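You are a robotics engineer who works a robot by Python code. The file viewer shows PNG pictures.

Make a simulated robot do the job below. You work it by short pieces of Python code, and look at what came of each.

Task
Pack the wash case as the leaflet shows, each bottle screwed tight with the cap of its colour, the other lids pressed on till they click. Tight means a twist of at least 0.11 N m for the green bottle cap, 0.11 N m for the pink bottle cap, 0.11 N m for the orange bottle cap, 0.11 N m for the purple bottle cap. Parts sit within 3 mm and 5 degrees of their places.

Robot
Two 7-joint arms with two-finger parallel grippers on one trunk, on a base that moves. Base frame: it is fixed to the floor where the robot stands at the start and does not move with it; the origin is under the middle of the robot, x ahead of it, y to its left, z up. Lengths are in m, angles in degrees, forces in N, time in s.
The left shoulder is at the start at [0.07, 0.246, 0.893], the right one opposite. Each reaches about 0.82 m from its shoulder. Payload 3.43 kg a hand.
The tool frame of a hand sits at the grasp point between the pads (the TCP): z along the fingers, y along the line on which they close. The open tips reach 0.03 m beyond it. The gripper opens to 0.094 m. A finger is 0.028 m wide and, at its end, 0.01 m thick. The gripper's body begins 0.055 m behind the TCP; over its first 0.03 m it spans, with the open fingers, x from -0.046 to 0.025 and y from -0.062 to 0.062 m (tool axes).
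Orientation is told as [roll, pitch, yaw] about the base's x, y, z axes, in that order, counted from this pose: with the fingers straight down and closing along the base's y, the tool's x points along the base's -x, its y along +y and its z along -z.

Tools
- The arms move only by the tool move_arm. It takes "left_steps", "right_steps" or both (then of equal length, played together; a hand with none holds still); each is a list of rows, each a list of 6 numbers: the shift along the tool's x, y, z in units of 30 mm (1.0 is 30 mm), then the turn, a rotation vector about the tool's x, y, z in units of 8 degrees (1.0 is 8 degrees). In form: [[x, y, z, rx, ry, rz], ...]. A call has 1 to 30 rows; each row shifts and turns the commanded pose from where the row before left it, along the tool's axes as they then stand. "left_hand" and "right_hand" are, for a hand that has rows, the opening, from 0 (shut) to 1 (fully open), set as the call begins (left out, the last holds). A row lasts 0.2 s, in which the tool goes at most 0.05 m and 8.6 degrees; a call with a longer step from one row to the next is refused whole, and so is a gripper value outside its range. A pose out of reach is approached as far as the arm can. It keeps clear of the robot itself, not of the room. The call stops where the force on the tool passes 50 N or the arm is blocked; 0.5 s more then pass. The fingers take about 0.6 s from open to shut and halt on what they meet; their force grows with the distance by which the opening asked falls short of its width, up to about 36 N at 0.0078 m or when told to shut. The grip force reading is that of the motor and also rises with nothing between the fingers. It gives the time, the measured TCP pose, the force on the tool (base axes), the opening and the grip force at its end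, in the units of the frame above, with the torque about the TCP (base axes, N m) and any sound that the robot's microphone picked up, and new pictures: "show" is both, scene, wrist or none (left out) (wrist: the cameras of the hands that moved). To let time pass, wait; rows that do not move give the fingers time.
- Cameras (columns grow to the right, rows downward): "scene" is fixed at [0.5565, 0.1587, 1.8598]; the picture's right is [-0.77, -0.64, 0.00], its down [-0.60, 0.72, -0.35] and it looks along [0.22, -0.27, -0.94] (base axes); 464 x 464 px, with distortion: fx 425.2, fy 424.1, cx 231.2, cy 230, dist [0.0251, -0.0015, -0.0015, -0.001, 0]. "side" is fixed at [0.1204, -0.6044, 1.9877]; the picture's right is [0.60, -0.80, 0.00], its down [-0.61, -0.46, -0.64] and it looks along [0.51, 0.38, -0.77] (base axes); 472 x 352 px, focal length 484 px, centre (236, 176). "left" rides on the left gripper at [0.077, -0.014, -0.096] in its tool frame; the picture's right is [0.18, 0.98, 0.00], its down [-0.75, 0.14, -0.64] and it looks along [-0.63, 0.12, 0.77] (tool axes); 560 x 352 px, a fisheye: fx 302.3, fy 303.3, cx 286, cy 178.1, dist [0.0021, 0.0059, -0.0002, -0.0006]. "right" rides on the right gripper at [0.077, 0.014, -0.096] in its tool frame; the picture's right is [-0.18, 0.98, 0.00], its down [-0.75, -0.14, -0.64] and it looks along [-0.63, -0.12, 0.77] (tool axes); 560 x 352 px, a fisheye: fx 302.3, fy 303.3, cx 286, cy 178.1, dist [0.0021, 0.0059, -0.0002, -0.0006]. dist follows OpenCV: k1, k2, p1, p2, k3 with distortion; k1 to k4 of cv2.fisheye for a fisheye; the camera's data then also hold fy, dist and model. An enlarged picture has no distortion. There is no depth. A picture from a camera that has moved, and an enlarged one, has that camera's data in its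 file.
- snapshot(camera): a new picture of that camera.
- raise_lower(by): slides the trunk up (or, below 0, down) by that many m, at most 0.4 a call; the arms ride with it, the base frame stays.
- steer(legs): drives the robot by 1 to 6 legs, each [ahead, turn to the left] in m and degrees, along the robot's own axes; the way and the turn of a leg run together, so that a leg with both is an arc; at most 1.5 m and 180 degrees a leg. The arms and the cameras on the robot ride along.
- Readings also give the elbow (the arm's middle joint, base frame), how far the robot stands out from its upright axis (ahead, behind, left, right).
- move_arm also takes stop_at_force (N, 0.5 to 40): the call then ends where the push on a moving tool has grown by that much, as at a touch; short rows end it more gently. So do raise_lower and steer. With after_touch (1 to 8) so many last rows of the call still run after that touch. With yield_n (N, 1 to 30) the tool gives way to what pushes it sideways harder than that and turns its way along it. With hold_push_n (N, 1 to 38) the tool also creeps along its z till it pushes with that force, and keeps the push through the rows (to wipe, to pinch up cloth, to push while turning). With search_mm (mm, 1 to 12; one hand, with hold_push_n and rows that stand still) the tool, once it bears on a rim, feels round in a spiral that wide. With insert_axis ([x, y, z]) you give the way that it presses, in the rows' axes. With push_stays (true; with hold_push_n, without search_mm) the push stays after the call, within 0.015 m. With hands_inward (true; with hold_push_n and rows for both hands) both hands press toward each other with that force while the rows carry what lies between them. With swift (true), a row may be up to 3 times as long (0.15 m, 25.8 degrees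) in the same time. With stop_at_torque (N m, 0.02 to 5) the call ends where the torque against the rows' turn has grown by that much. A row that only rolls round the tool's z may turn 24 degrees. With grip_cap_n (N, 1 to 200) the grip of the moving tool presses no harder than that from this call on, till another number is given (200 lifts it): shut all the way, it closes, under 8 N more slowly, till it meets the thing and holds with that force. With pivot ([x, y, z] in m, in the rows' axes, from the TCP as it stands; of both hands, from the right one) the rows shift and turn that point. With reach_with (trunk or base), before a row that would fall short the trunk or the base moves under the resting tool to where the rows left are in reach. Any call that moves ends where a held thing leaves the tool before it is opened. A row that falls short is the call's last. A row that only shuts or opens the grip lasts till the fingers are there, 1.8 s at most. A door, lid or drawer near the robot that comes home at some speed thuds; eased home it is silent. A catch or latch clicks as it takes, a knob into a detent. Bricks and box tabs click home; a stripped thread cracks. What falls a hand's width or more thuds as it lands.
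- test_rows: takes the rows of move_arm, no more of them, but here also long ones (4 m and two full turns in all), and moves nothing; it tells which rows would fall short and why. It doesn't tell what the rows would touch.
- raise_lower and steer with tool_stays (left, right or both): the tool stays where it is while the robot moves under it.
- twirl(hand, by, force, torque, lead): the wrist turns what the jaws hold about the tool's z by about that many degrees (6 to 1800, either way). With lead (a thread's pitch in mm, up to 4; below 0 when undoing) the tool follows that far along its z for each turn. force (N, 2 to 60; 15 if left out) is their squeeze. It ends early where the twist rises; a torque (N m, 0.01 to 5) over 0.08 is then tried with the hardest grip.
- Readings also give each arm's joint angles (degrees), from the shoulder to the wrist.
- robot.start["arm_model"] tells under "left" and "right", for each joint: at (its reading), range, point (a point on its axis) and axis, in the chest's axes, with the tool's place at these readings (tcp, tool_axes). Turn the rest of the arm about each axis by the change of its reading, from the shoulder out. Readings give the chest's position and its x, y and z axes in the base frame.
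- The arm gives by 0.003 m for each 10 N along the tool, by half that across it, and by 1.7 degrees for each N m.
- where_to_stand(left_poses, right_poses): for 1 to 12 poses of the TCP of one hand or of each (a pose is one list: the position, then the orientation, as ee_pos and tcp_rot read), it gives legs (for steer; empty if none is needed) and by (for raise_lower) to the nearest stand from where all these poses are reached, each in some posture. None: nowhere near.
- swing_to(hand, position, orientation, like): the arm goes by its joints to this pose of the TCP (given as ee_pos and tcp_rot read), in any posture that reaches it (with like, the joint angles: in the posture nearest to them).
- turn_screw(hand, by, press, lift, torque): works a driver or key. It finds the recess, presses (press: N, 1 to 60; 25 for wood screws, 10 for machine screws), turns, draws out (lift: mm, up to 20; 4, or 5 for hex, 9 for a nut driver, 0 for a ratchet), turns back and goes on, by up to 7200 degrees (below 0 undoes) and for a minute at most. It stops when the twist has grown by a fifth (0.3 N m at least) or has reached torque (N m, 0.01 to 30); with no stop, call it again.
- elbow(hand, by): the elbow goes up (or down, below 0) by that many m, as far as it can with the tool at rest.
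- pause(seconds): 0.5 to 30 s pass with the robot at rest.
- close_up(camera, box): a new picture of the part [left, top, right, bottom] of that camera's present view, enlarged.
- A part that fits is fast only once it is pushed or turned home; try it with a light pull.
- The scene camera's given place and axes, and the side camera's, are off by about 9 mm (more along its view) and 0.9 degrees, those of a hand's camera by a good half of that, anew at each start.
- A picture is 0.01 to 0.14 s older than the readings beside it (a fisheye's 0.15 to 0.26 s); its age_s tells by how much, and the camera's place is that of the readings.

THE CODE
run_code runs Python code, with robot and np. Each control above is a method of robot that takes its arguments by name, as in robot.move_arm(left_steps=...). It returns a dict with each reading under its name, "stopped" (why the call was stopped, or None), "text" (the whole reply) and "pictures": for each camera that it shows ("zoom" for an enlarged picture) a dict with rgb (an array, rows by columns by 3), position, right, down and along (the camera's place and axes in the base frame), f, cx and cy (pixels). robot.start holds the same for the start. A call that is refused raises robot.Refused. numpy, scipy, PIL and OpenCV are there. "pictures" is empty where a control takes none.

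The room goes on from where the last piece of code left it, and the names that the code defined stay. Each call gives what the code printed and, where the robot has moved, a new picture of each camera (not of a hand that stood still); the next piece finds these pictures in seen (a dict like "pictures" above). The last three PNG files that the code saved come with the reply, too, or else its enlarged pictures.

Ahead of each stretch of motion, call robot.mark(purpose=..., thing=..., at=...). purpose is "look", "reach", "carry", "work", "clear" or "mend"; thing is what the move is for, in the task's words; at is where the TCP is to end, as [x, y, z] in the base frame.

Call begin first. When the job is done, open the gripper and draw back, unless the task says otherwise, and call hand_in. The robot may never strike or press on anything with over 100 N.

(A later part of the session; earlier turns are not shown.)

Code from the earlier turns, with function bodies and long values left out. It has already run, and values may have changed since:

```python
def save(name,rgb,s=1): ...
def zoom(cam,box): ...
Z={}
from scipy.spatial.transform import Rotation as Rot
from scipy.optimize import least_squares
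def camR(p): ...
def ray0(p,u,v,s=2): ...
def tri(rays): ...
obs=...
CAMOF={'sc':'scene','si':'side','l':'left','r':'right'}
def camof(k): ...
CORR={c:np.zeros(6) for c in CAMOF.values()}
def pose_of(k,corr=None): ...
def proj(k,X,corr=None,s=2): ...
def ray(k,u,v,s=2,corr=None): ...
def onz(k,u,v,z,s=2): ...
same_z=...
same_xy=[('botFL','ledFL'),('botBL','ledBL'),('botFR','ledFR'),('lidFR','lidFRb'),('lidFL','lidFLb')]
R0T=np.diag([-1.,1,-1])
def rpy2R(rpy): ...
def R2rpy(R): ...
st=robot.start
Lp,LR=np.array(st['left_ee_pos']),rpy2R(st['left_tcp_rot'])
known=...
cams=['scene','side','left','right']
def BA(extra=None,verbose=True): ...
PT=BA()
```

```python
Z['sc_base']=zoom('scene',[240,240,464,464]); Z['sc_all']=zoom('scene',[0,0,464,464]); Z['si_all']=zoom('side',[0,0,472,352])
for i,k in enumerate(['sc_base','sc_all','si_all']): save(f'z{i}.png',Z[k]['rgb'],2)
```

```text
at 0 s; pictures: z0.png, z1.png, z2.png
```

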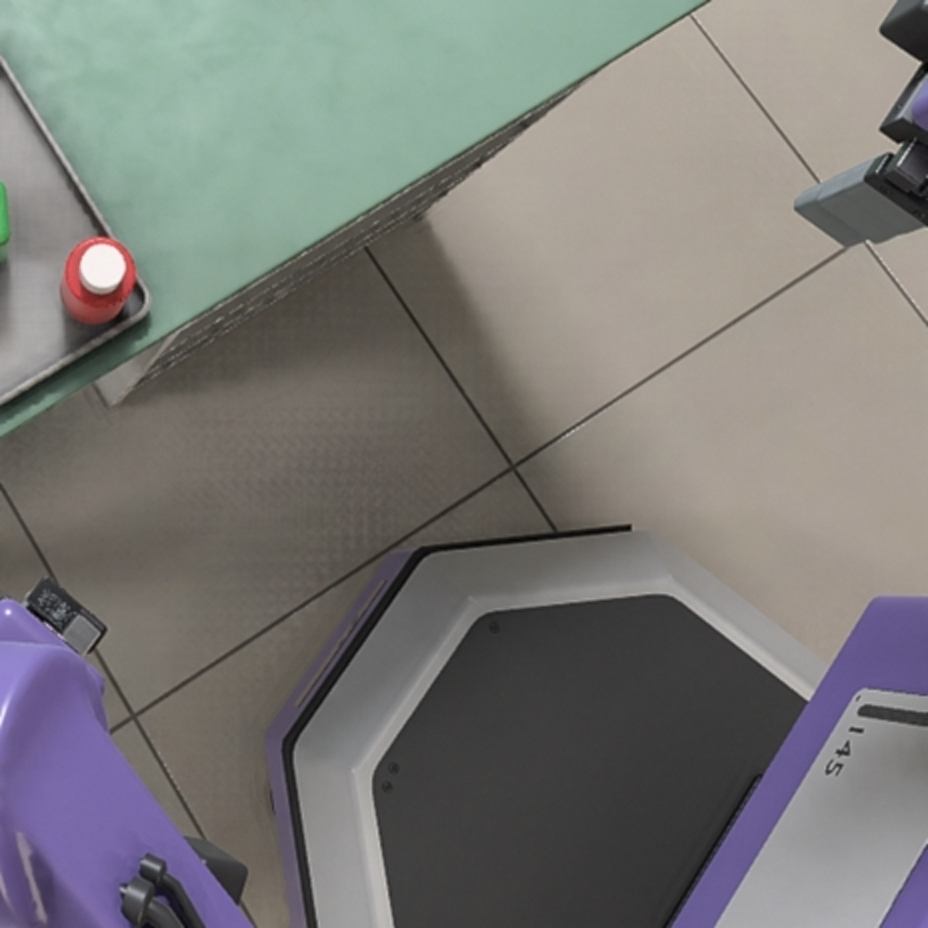

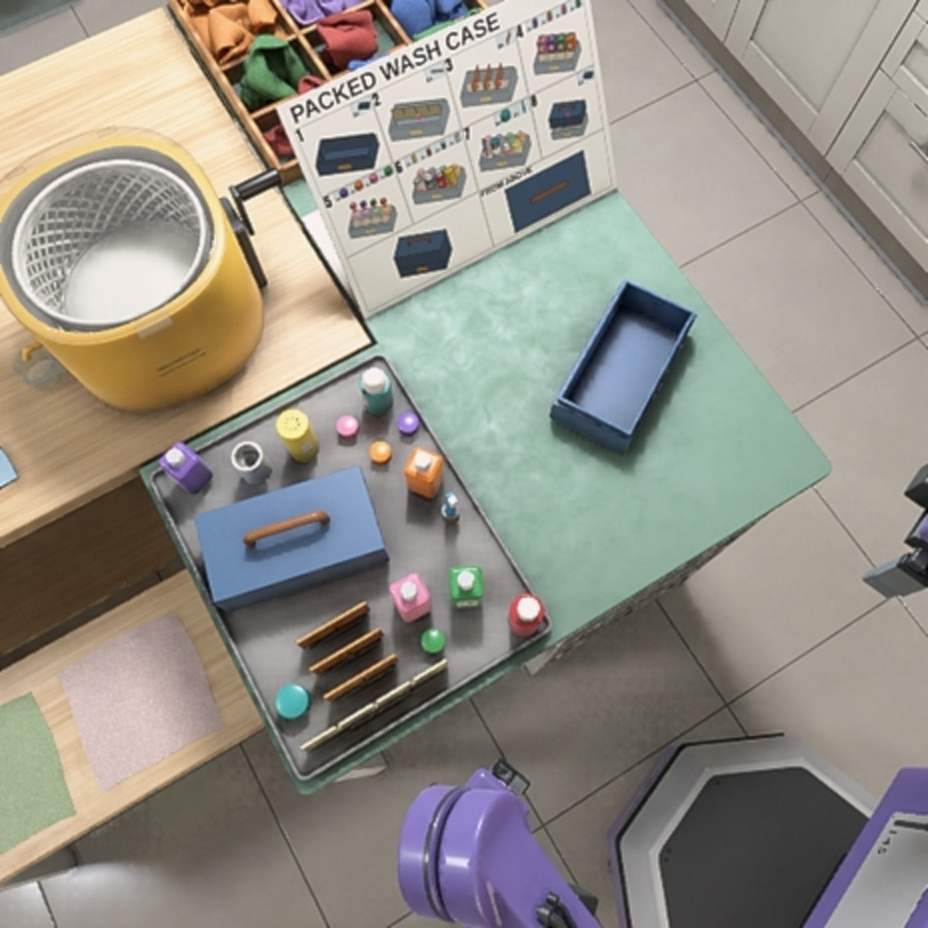

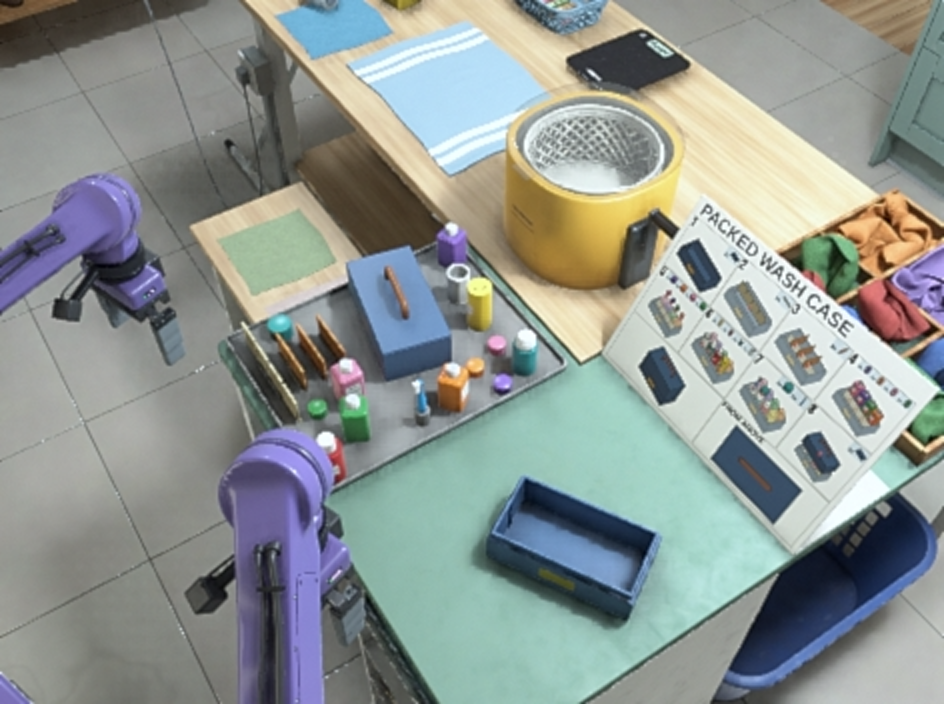

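```python
print('table',onz('sc_all',302,795,0.805),onz('sc_all',832,474,0.805),onz('sc_all',618,192,0.805),onz('sc_all',139,467,0.805))
print('cab foot',onz('sc_base',113,405,0),onz('sc_base',428,214,0),onz('r_mid',424,136,0),onz('r_mid',675,187,0),'leg',onz('r_mid',892,232,0),onz('sc_all',387,768,0))
for z in (0.1,0.2,0.3): print('base',z,[onz('sc_base',u,v,z)[:2] for u,v in [(632,526),(415,548),(283,740),(303,925),(266,738)]])
print('tile',onz('sc_base',513,466,0),onz('sc_base',134,716,0),onz('sc_base',862,240,0))
print('dryer',tri([ray('sc_all',112,243),ray('si_all',594,146)]),onz('sc_all',200,400,0.82),onz('sc_all',262,310,0.82), 'handle',tri([ray('sc_all',277,177),ray('si_all',676,232)]))
print('leaflet',tri([ray('sc_all',277,103),ray('si_all',703,194)]),onz('sc_all',364,318,0.805))
P=[[1.031,0.12,0.91,0,0,0],[0.73,-0.40,0.89,0,0,10],[0.663,0.185,0.86,0,0,-110],[0.69,-0.345,0.86,0,0,-80],[0.917,-0.11,0.9,0,0,0],[0.74,0.243,0.845,0,0,0],[0.59,0,0.91,0,0,0]]
print(robot.where_to_stand(left_poses=P))
print(robot.where_to_stand(left_poses=P,right_poses=[[0.65,-0.46,0.87,0,0,10]]))
```

```text
table [0.6669 0.3145 0.805 ] [ 0.3979 -0.4022  0.805 ] [ 0.865  -0.5794  0.805 ] [1.1   0.156 0.805]
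cab foot [ 0.5373 -0.0522  0.    ] [ 0.3988 -0.4183  0.    ] [ 0.4119 -0.408   0.    ] [ 0.5434 -0.0514 -0.    ] leg [0.668  0.2828 0.    ] [0.656  0.2833 0.    ]
base 0.1 [array([ 0.0895, -0.262 ]), array([ 0.2374, -0.1162]), array([0.2365, 0.0972]), array([0.1349, 0.208 ]), array([0.2495, 0.1056])]
base 0.2 [array([ 0.1158, -0.2378]), array([ 0.2552, -0.1003]), array([0.2544, 0.1009]), array([0.1586, 0.2054]), array([0.2667, 0.1089])]
base 0.3 [array([ 0.1421, -0.2136]), array([ 0.2731, -0.0844]), array([0.2723, 0.1047]), array([0.1823, 0.2028]), array([0.2839, 0.1121])]
tile [ 0.1873 -0.2596  0.    ] [0.3429 0.1672 0.    ] [ 0.0293 -0.6833  0.    ]
dryer (array([ 1.2298, -0.0168,  0.995 ]), [np.float64(0.003186509021826966), np.float64(0.003186509021827274)]) [1.0974 0.0407 0.82  ] [ 1.1261 -0.1076  0.82  ] handle (array([ 1.1547, -0.2137,  0.9753]), [np.float64(0.0017565999480873699), np.float64(0.0017565999480874043)])
leaflet (array([ 1.1534, -0.2438,  1.0712]), [np.float64(0.0021505536267860527), np.float64(0.002150553626786437)]) [ 1.0165 -0.1912  0.805 ]
{'stopped': None, 'text': 'legs: None\nby: None', 'legs': None, 'by': None, 'pictures': {}}
{'stopped': None, 'text': 'legs: None\nby: None', 'legs': None, 'by': None, 'pictures': {}}
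at 0 s; pictures: scene, side
```

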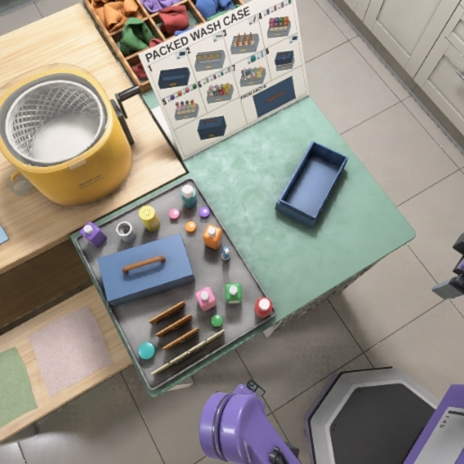

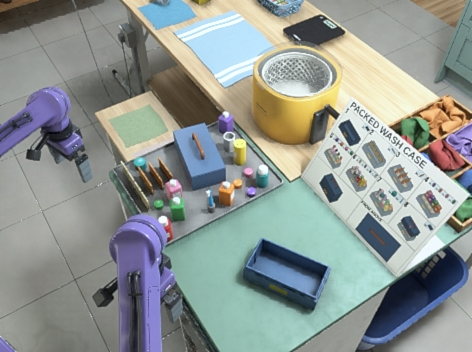

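```python
AM={h:{k:np.array(v) for k,v in st['arm_model'][h].items()} for h in('left','right')}
def rodr(a,t):
    K=np.array([[0,-a[2],a[1]],[a[2],0,-a[0]],[-a[1],a[0],0]]); return np.eye(3)+np.sin(t)*K+(1-np.cos(t))*K@K
for h in AM: AM[h]['axis']=AM[h]['axis']/np.linalg.norm(AM[h]['axis'],axis=1)[:,None]
def fk(h,q,full=False):
    m=AM[h];R=np.eye(3);t=np.zeros(3);ax=[];pt=[]
    for i in range(7):
        a=m['axis'][i];p=m['point'][i]
        ax.append(R@a);pt.append(R@p+t)
        Ri=rodr(a,np.radians(q[i]-m['at'][i])); t=t+R@(p-Ri@p); R=R@Ri
    P=R@m['tcp']+t; Rt=R@m['tool_axes'].T
    return (P,Rt,np.array(ax),np.array(pt)) if full else (P,Rt)
q=AM['left']['at'].copy()
for e in (2,10,20,30,60,100,144):
    q[3]=e; P,Rt,ax,pt=fk('left',q,True); print(e,np.linalg.norm(pt[5]-pt[1]))
q0=np.zeros(7); print(fk('left',q0,True))
# label directions and sizes
ZT=0.809
def ang(a,b): d=b-a; return np.degrees(np.arctan2(d[1],d[0]))
zb=ZT+0.066
for n,k,cs in [('green','sc_C',[(358,296),(527,285),(537,452),(366,462)]),('pink','sc_C',[(50,397),(197,320),(270,462),(120,542)]),('orange','sc_B',[(548,470),(695,522),(636,663),(486,608)]),('purple','sc_A',[(178,254),(287,347),(178,452),(72,360)])]:
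    C=np.array([onz(k,u,v,zb) for u,v in cs]); print(n,C.mean(0),[round(np.linalg.norm(C[i]-C[i-1]),4) for i in range(4)],[round(ang(C[i-1],C[i]),1) for i in range(4)])
def oncyl(k,u,v,c,r):
    o,d=ray(k,u,v); oc=o[:2]-c[:2]; a=d[:2]@d[:2]; b=2*oc@d[:2]; cc=oc@oc-r*r; D=max(b*b-4*a*cc,0); t=(-b-np.sqrt(D))/(2*a); return o+t*d
for n,k,u,v in [('yellow','sc_A',799,284),('yellow','si_A',630,467),('teal','sc_B',290,241),('red','si_C',400,594)]:
    X=oncyl(k,u,v,PT[n],0.0202); print(n,X,ang(PT[n],X))
```

```text
2 0.6248999070935396
10 0.6267688986892223
20 0.6248333728866198
30 0.6181671153208278
60 0.5704801740800897
100 0.4478615611761906
144 0.252899385536397
(array([ 0.07  ,  0.2464, -0.8139]), array([[-1.    , -0.0002,  0.0001],
       [-0.0002,  1.    ,  0.0001],
       [-0.0001,  0.0001, -1.    ]]), array([[ 0.    , -1.    ,  0.    ],
       [ 1.    ,  0.    ,  0.0002],
       [-0.0002, -0.0001,  1.    ],
       [-0.0001,  1.    ,  0.0001],
       [-0.0002, -0.0001,  1.    ],
       [ 0.    , -0.866 ,  0.5001],
       [-0.0001, -0.0001,  1.    ]]), array([[ 0.0699,  0.1771,  0.0001],
       [ 0.0699,  0.2463,  0.0001],
       [ 0.0699,  0.2463, -0.0867],
       [ 0.0403,  0.2464, -0.2894],
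       [ 0.0699,  0.2463, -0.3964],
       [ 0.07  ,  0.2464, -0.6239],
       [ 0.07  ,  0.2464, -0.6789]]))
green [0.6677 0.0155 0.875 ] [np.float64(0.0378), np.float64(0.0385), np.float64(0.0381), np.float64(0.0384)] [np.float64(-47.8), np.float64(-137.1), np.float64(132.1), np.float64(42.5)]
pink [0.7098 0.0662 0.875 ] [np.float64(0.0365), np.float64(0.0372), np.float64(0.0364), np.float64(0.0377)] [np.float64(-23.9), np.float64(-112.7), np.float64(156.8), np.float64(67.4)]
orange [ 0.7977 -0.0637  0.875 ] [np.float64(0.0373), np.float64(0.0375), np.float64(0.0376), np.float64(0.038)] [np.float64(-72.9), np.float64(-161.4), np.float64(107.9), np.float64(18.2)]
purple [1.0312 0.1202 0.875 ] [np.float64(0.0367), np.float64(0.0389), np.float64(0.0367), np.float64(0.0378)] [np.float64(-90.6), np.float64(179.5), np.float64(87.7), np.float64(-0.5)]
yellow [0.9295 0.0061 0.8579] 167.00686106552516
yellow [0.9295 0.0061 0.857 ] 167.01641328277083
teal [ 0.9208 -0.0901  0.8397] 78.62647428221457
red [ 0.5828 -0.0204  0.8493] -119.19608039190554
at 0 s; pictures: none, as the robot has not moved
```

```python
def Rz(a): return rodr(np.array([0,0,1.]),np.radians(a))
TH=-20.6; nT=np.array([np.cos(np.radians(TH)),np.sin(np.radians(TH))]); tT=np.array([-nT[1],nT[0]])
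CC=np.array([0.693,-0.3445]); PSI=9.8
def cell(b,l,z): 
    return np.r_[CC+Rz(PSI)[:2,:2]@[b,l],z]
LIM=np.array(AM['left']['range'],float)
def arm3(W,h='left',n=73):
    # W: wrist in chest frame -> list of (q1..q4, elbow, forearm dir)
    sg=1 if h=='left' else -1
    W=np.array([W[0]-0.07,sg*W[1]-0.2463,W[2]]); d=np.linalg.norm(W)
    E0=np.array([-0.0296,0,-0.2894]);F0=np.array([0.0296,0,-0.3345]); a=np.linalg.norm(E0);b=np.linalg.norm(F0)
    c=(d*d-a*a-b*b)/(2*a*b)
    if abs(c)>1: return None
    off=np.arctan2(.0296,.2894)+np.arctan2(.0296,.3345)
    q4=np.arccos(c)+off
    if np.degrees(q4)>144: return None
    R4=rodr(np.array([0,1.,0]),q4); W0=E0+R4@F0
    A=Rot.align_vectors([W/d],[W0/d])[0]
    phi=np.linspace(-np.pi,np.pi,n)
    Rs=Rot.from_rotvec(np.outer(phi,W/d))*A
    e=Rs.as_euler('YXZ',degrees=True)
    out=[]
    Rm=Rs.as_matrix()
    for i in range(n):
        for q in ([-e[i,0],e[i,1],e[i,2]],[(-(e[i,0]+180)+180)%360-180,180-e[i,1],(e[i,2]+360)%360-180]):
            q=np.array(q); m=min(np.min(q-LIM[:3,0]),np.min(LIM[:3,1]-q))
            if m>0: out.append((np.r_[q,np.degrees(q4)],m,Rm[i]@E0,Rm[i]@R4@[0,0,-1.]))
    return out
targets={'purple':[1.031,.12,.911],'purple_up':[1.031,.12,1.0],'beaker':[.975,.063,.89],'teal':[.917,-.11,.905],'cappink':[.9216,-.053,.841],'red':[.593,-.003,.915],'red_up':[.593,-.003,1.0],'green':[.6675,.016,.911],'green_up':[.6675,.016,1.0],'L':[.663,.184,.865],'L_up':[.663,.184,.98],'tlid':[.7416,.243,.845],'capgreen':[.66,.087,.841],'cBR':cell(.0245,-.072,.91),'cBR_up':cell(.0245,-.072,1.0),'cFL':cell(-.0245,.072,.89),'cL':cell(0,0,.86)}
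def score(stand,tg=targets,h='left',det=False):
    x,y,hd,tz=stand; Rb=Rz(hd); out={}
    for k,P in tg.items():
        W=Rb.T@(np.array(P)+[0,0,.19]-[x,y,.8928+tz]); s=arm3(W,h,37)
        best=-1
        if s:
            for q,m,E,F in s:
                bend=np.degrees(np.arccos(-F[2]))
                if E[2]+.8928+tz<1.05: continue
                mm=min(m,144-q[3],(q[3]-20)*0.7,116-bend,(bend-15))
                if mm>best: best=mm;bq=(q.round(),round(bend))
        out[k]=(best,bq if best>-1 else None)
    return out if det else min(v[0] for v in out.values())
octo=np.array([[.272,.11],[.11,.272],[-.11,.272],[-.272,.11],[-.272,-.11],[-.11,-.272],[.11,-.272],[.272,-.11]])
def mkstand(v,rel,tz,gap=0.03):
    ext=(octo@Rz(rel)[:2,:2].T)[:,0].max(); u=0.514-ext-gap
    return np.r_[u*nT+v*tT,TH+rel,tz]
import time;t0=time.time();resu=[]
for rel in (-15,-25,-35,-45,-55):
    for v in np.arange(-0.1,0.3,0.05):
        for tz in (0.15,0.25,0.35):
            S=mkstand(v,rel,tz); o=score(S,det=True); w=min(o,key=lambda k:o[k][0]); resu.append((o[w][0],rel,round(v,2),tz,[k for k in o if o[k][0]<0] or w))
resu.sort(key=lambda r:(-r[0],len(r[4])))
for r in resu[:25]: print(r)
print(time.time()-t0)
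```

```text
(-1, -25, np.float64(0.05), 0.25, ['red', 'red_up'])
(-1, -55, np.float64(-0.1), 0.15, ['purple', 'purple_up'])
(-1, -55, np.float64(-0.1), 0.25, ['purple', 'purple_up'])
(-1, -15, np.float64(-0.1), 0.15, ['purple', 'purple_up', 'beaker'])
(-1, -15, np.float64(-0.1), 0.35, ['purple', 'purple_up', 'beaker'])
(-1, -15, np.float64(-0.05), 0.15, ['purple', 'purple_up', 'red'])
(-1, -15, np.float64(0.1), 0.25, ['L_up', 'cBR', 'cBR_up'])
(-1, -25, np.float64(-0.1), 0.15, ['purple', 'purple_up', 'red'])
(-1, -25, np.float64(-0.05), 0.15, ['purple', 'purple_up', 'red'])
(-1, -25, np.float64(0.05), 0.35, ['purple', 'red', 'red_up'])
(-1, -35, np.float64(-0.1), 0.15, ['purple', 'purple_up', 'red'])
(-1, -35, np.float64(-0.1), 0.35, ['purple', 'purple_up', 'red_up'])
(-1, -35, np.float64(0.05), 0.35, ['red', 'red_up', 'green_up'])
(-1, -45, np.float64(-0.1), 0.15, ['purple', 'purple_up', 'red'])
(-1, -45, np.float64(-0.1), 0.35, ['purple', 'purple_up', 'red_up'])
(-1, -45, np.float64(0.0), 0.35, ['red', 'red_up', 'green_up'])
(-1, -55, np.float64(-0.1), 0.35, ['purple', 'purple_up', 'beaker'])
(-1, -55, np.float64(-0.05), 0.15, ['purple', 'purple_up', 'red'])
(-1, -55, np.float64(0.05), 0.35, ['red', 'red_up', 'green_up'])
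(-1, -15, np.float64(-0.05), 0.25, ['purple', 'purple_up', 'red', 'red_up'])
(-1, -15, np.float64(-0.05), 0.35, ['purple', 'purple_up', 'beaker', 'red_up'])
(-1, -15, np.float64(0.0), 0.15, ['purple', 'purple_up', 'red', 'cBR_up'])
(-1, -15, np.float64(0.0), 0.25, ['purple', 'purple_up', 'red', 'red_up'])
(-1, -15, np.float64(0.0), 0.35, ['purple', 'purple_up', 'red_up', 'cBR'])
(-1, -15, np.float64(0.1), 0.15, ['purple_up', 'L', 'cBR', 'cBR_up'])
6.152489423751831
at 0 s; pictures: none, as the robot has not moved
```

```python
Z['sc_ribR']=zoom('scene',[300,138,350,188]); Z['r_ribR']=zoom('right',[188,200,248,260]); Z['l_slot']=zoom('left',[215,135,285,205])
for i,k in enumerate(['sc_ribR','r_ribR','l_slot']): save(f'z{i}.png',Z[k]['rgb'],2)
```

```text
at 0 s; pictures: z0.png, z1.png, z2.png
```

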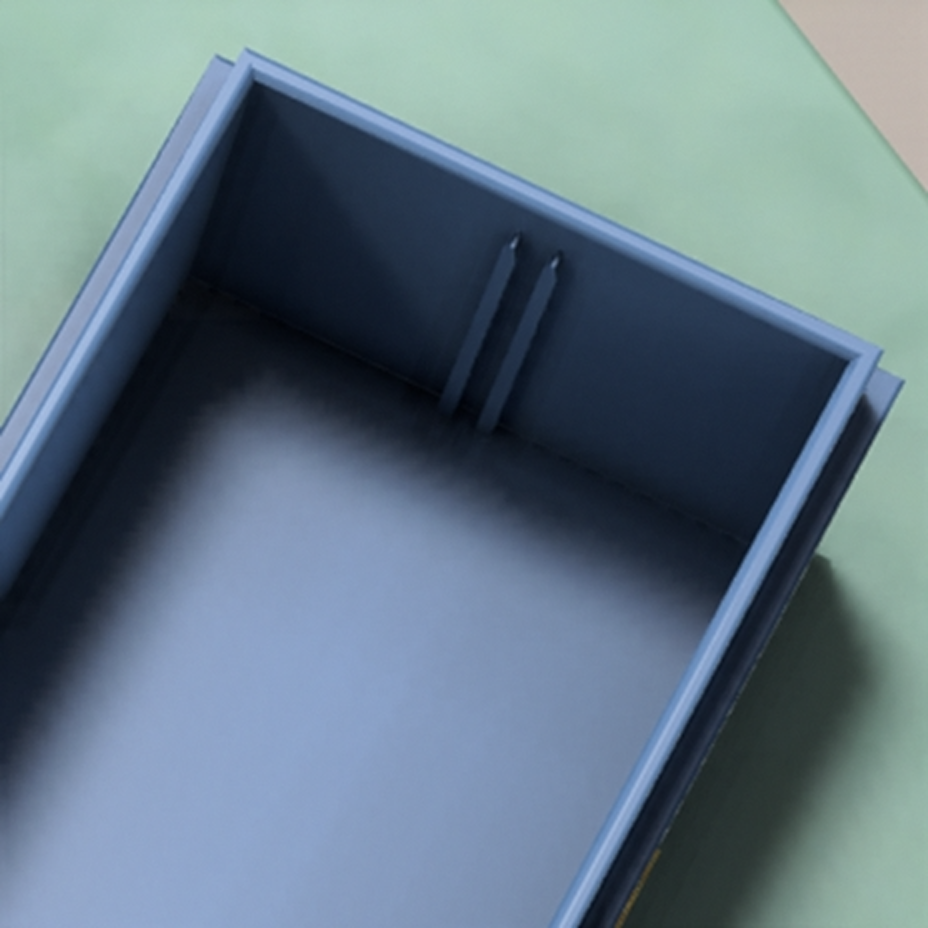

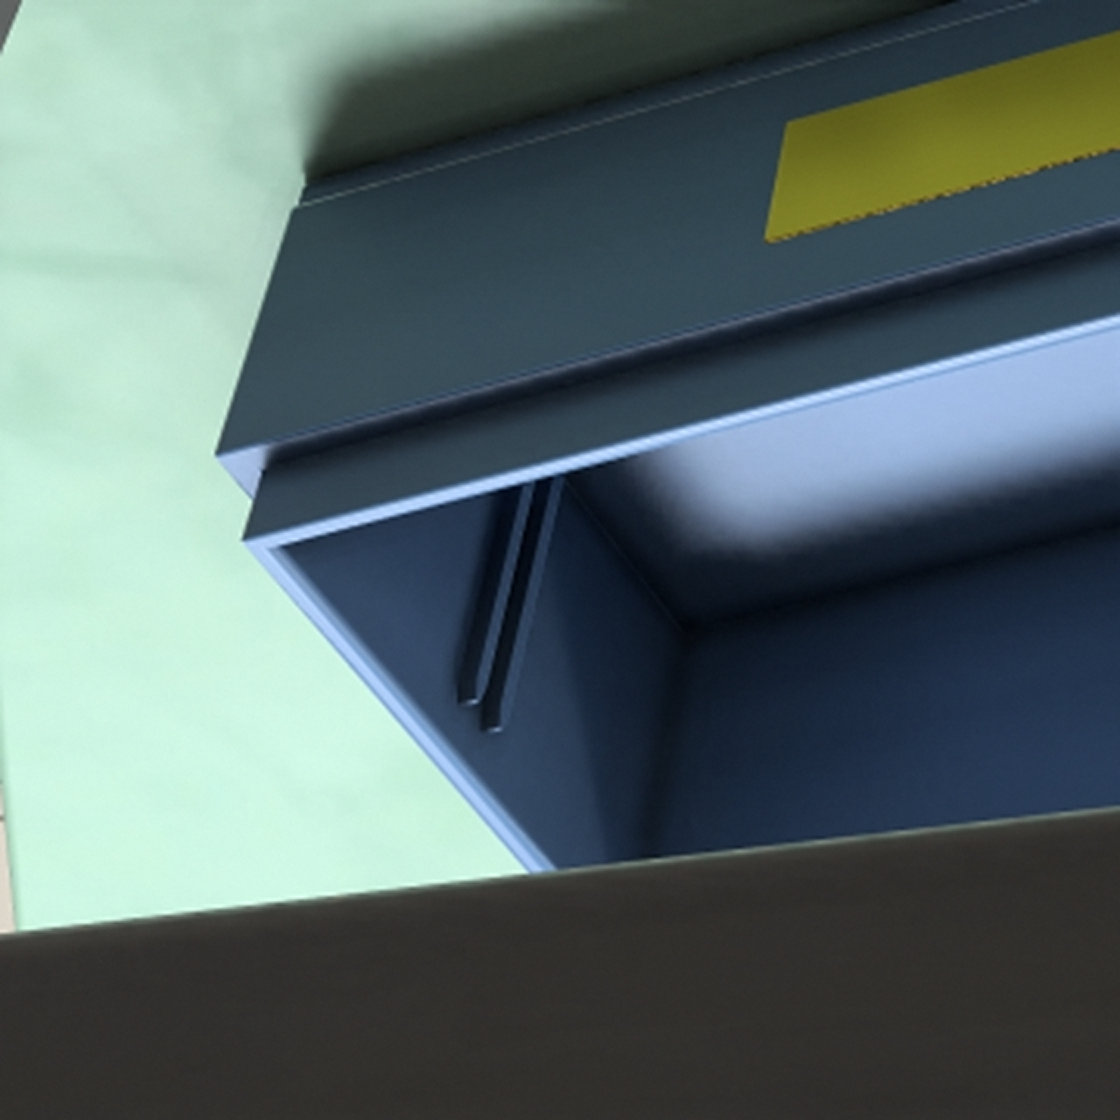

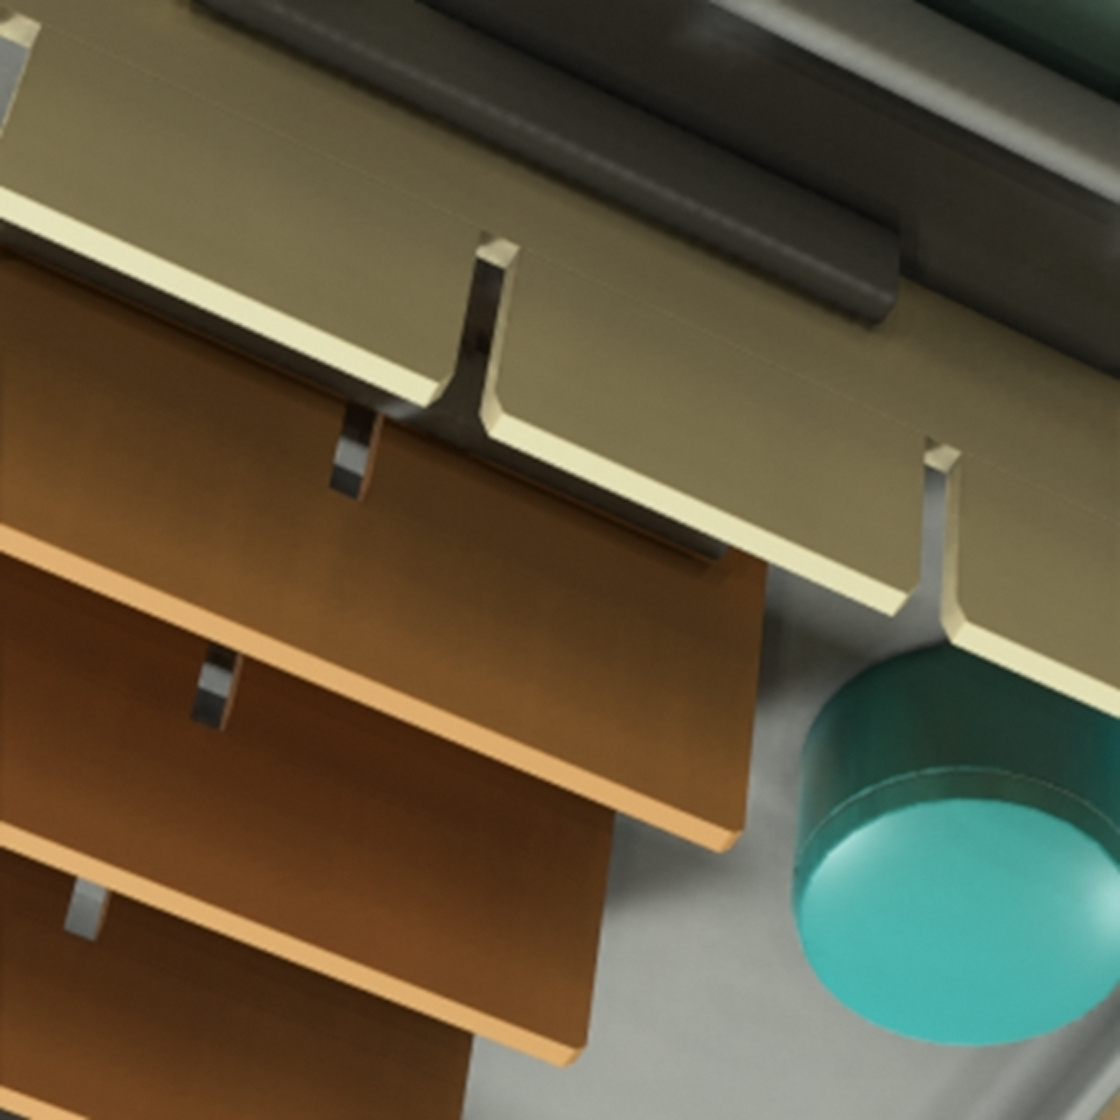

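```python
robot.mark(purpose='reach',thing='long divider',at=[0.663,0.184,0.87])
r=robot.raise_lower(by=0.30,tool_stays='both'); print(r['text'])
if r['stopped'] is None:
    r=robot.steer(legs=[[0.192,-42.5]]); print(r['text'])
last=r
```

```text
time: 5.2
left_ee_pos: [0.5124, 0.2124, 1.0611]
left_tcp_rot: [0.0, 0.1, 0.1]
left_wrist_force: [0.0, 0.2, -0.3]
left_moment: [-0.04, 0.03, -0.02]
left_width: 0.0939
left_grip_force: 0.1
left_joint angles: [151.3, 5.8, 9.6, 100.1, 4.5, -61.9, 29.8]
left_elbow: [0.2319, 0.2689, 1.4302]
right_ee_pos: [0.3564, -0.2316, 1.1186]
right_tcp_rot: [0.1, 0.0, 0.1]
right_wrist_force: [-0.2, -0.4, -0.7]
right_moment: [0.0, -0.01, -0.01]
right_width: 0.094
right_grip_force: 0.0
right_joint angles: [127.6, 70.4, 74.1, 132.3, -27.6, -118.6, 101.5]
right_elbow: [0.174, -0.5125, 1.261]
trunk travel left (down, up): [-0.773, 0.067]
robot x, y, heading: [0.0044, 0.0003, 0.3]
stands out: [0.569, 0.272, 0.326, 0.578]
chest position: [0.0, -0.0014, 1.1915]
chest axes: [[1.0, 0.0, -0.0002], [0.0, 1.0, 0.0001], [0.0002, -0.0001, 1.0]]
time: 8.2
left_ee_pos: [0.6971, -0.2522, 1.0623]
left_tcp_rot: [-0.2, 0.0, -42.1]
left_wrist_force: [0.3, -0.3, 1.0]
left_moment: [0.01, -0.04, 0.01]
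left_width: 0.0939
left_grip_force: 0.1
left_joint angles: [151.5, 5.8, 9.6, 100.2, 4.6, -61.9, 29.8]
left_elbow: [0.5297, -0.019, 1.4301]
right_ee_pos: [0.2833, -0.4773, 1.1193]
right_tcp_rot: [0.1, -0.1, -41.9]
right_wrist_force: [-1.3, 0.2, 0.6]
right_moment: [0.03, 0.03, 0.01]
right_width: 0.094
right_grip_force: 0.0
right_joint angles: [127.8, 70.4, 74.0, 132.3, -27.4, -118.7, 101.5]
right_elbow: [-0.039, -0.5611, 1.2631]
trunk travel left (down, up): [-0.771, 0.069]
robot x, y, heading: [0.1733, -0.0696, -42.2]
stands out: [0.568, 0.272, 0.327, 0.578]
chest position: [0.1759, -0.0663, 1.191]
chest axes: [[0.7416, -0.6709, 0.0002], [0.6709, 0.7416, -0.0002], [0.0, 0.0003, 1.0]]
at 8 s; pictures: scene, right, left, side
```

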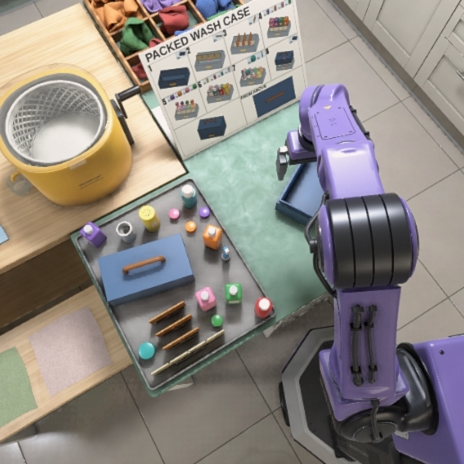

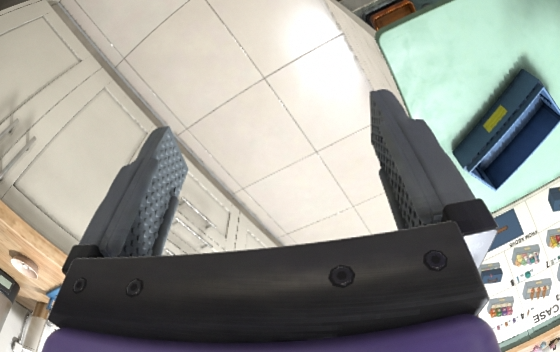

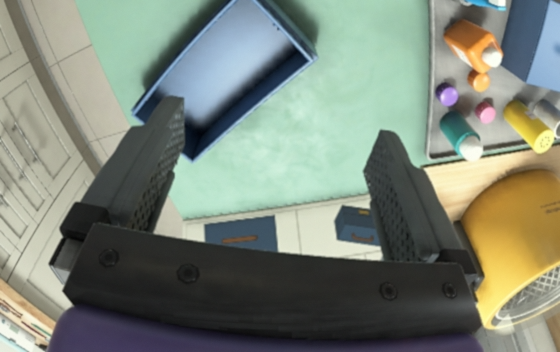

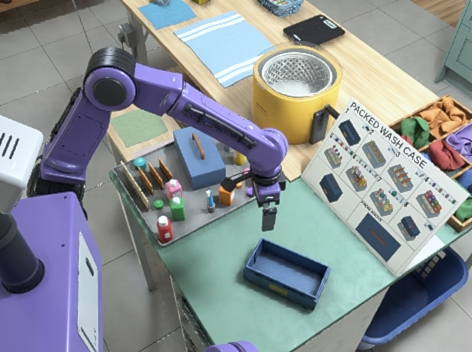

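```python
POSE={}; 
def zs(k,box,rd=None):
    Z[k]=zoom(camof(k),box); POSE[k]=rd or last; return Z[k]
for k in Z: POSE[k]=st
def show(*ks):
    for i,k in enumerate(ks): save(f'z{i}.png',Z[k]['rgb'],2)
zs('l_1case',[125,0,325,170]); zs('l_1tray',[420,0,560,170]); zs('r_1case',[445,60,560,195]); zs('si_1grip',[215,155,305,245]); zs('sc_1grip',[262,115,340,193]); zs('l_1full',[60,0,500,352])
show('l_1case','l_1tray','r_1case')
```

```text
at 8 s; pictures: z0.png, z1.png, z2.png
```

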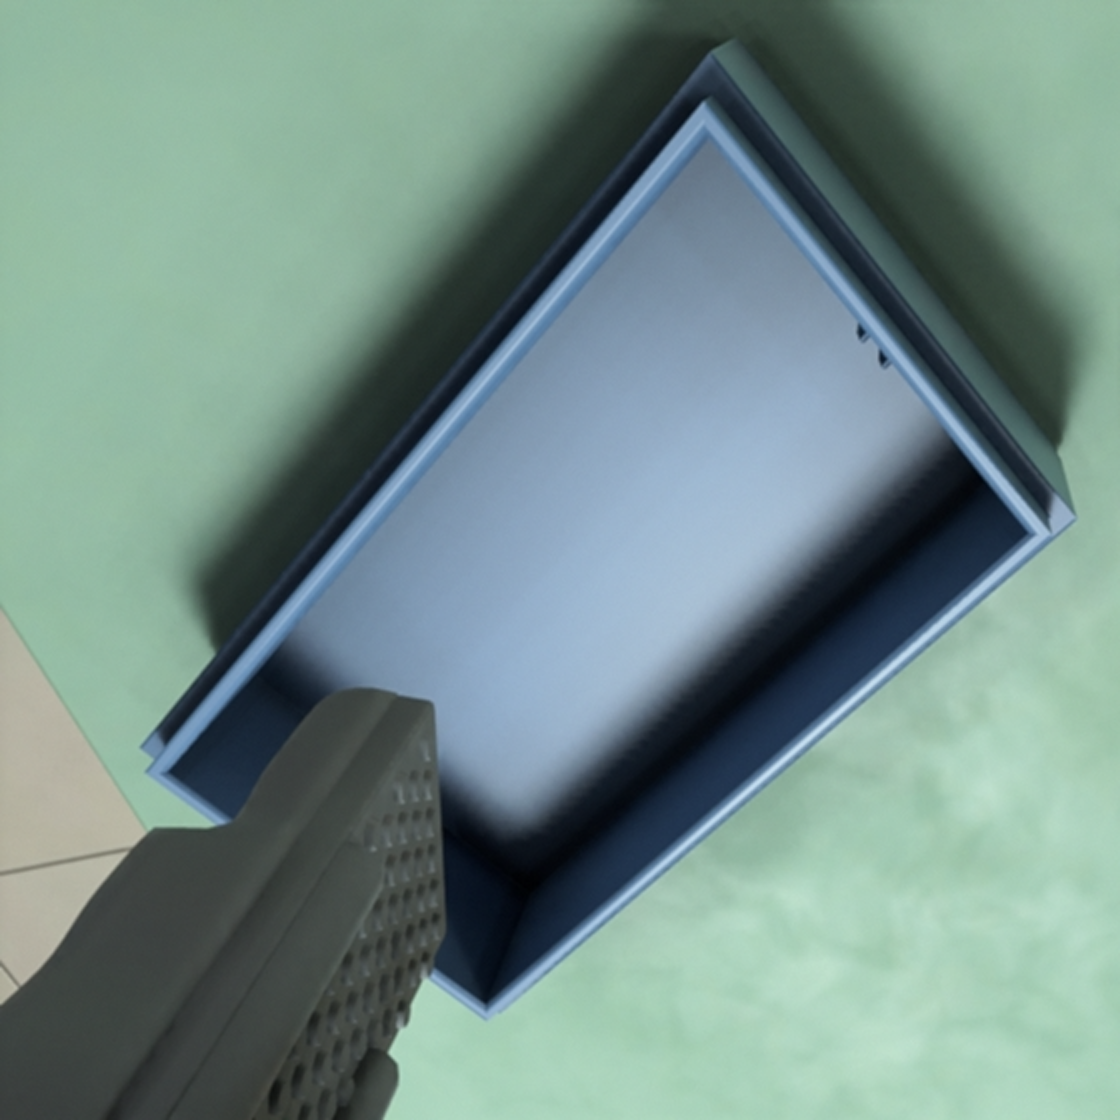

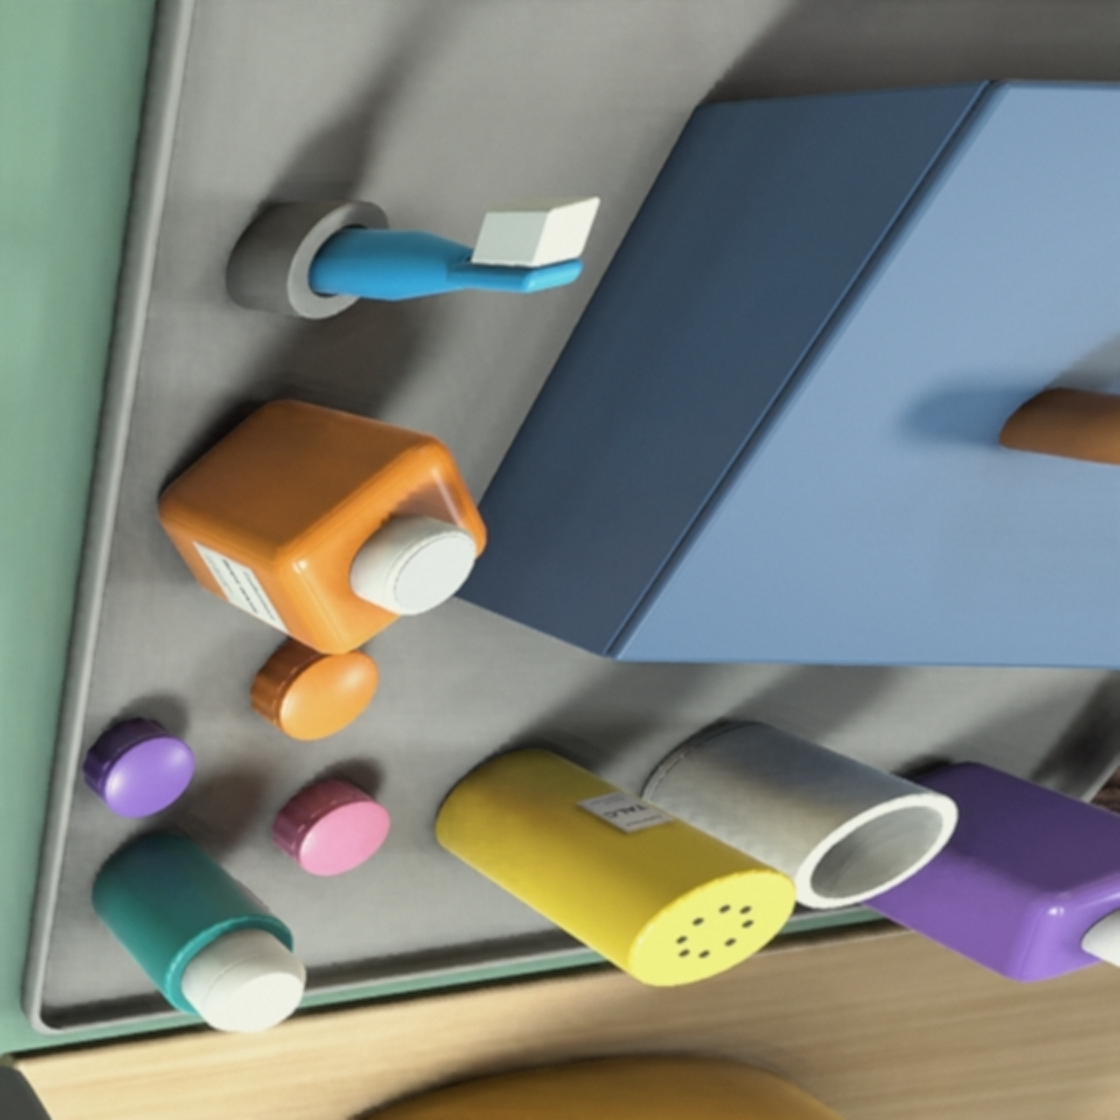

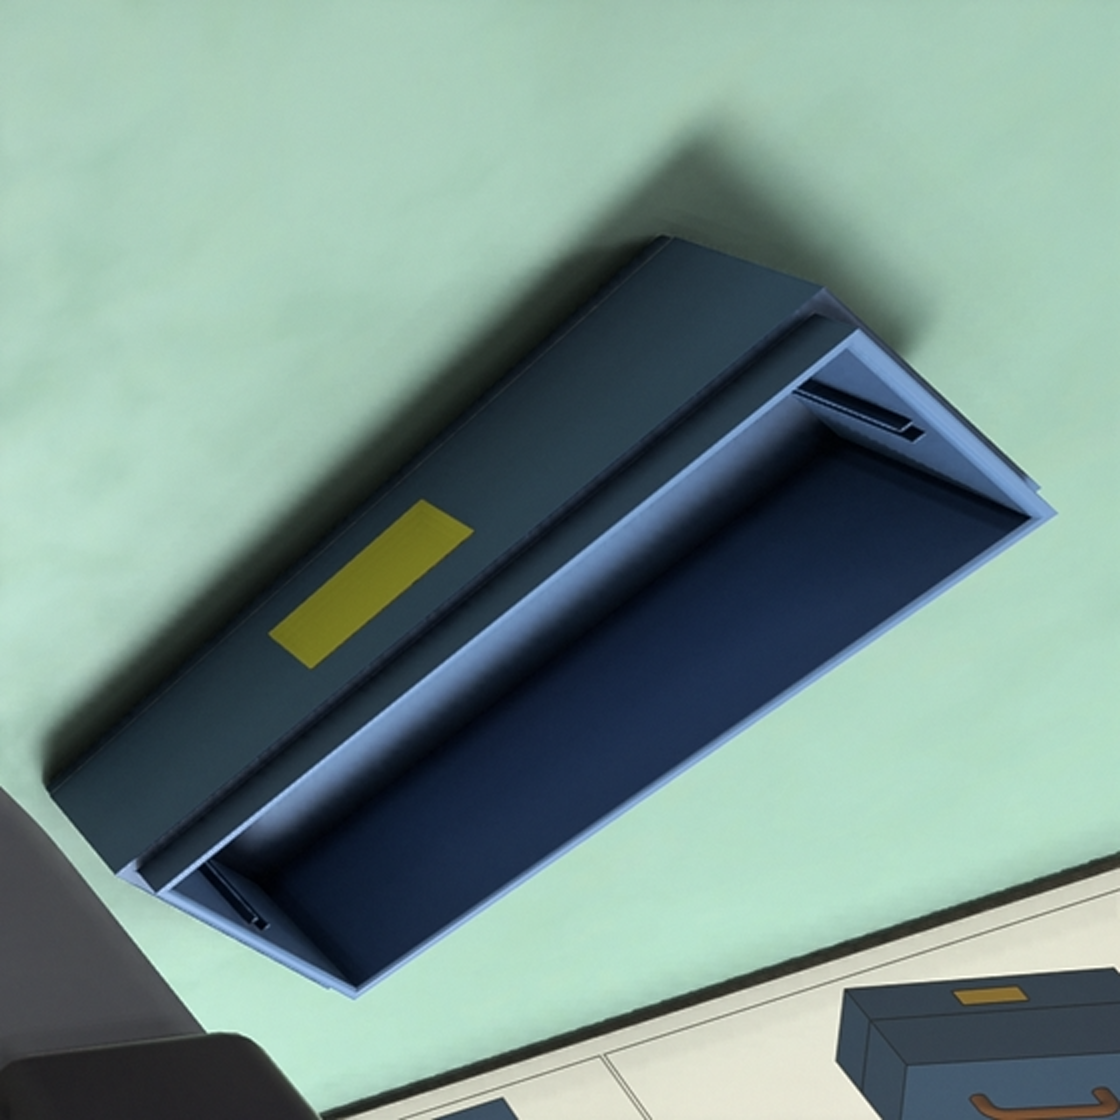

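```python
show('si_1grip','sc_1grip','l_1full')
```

```text
at 8 s; pictures: z0.png, z1.png, z2.png
```

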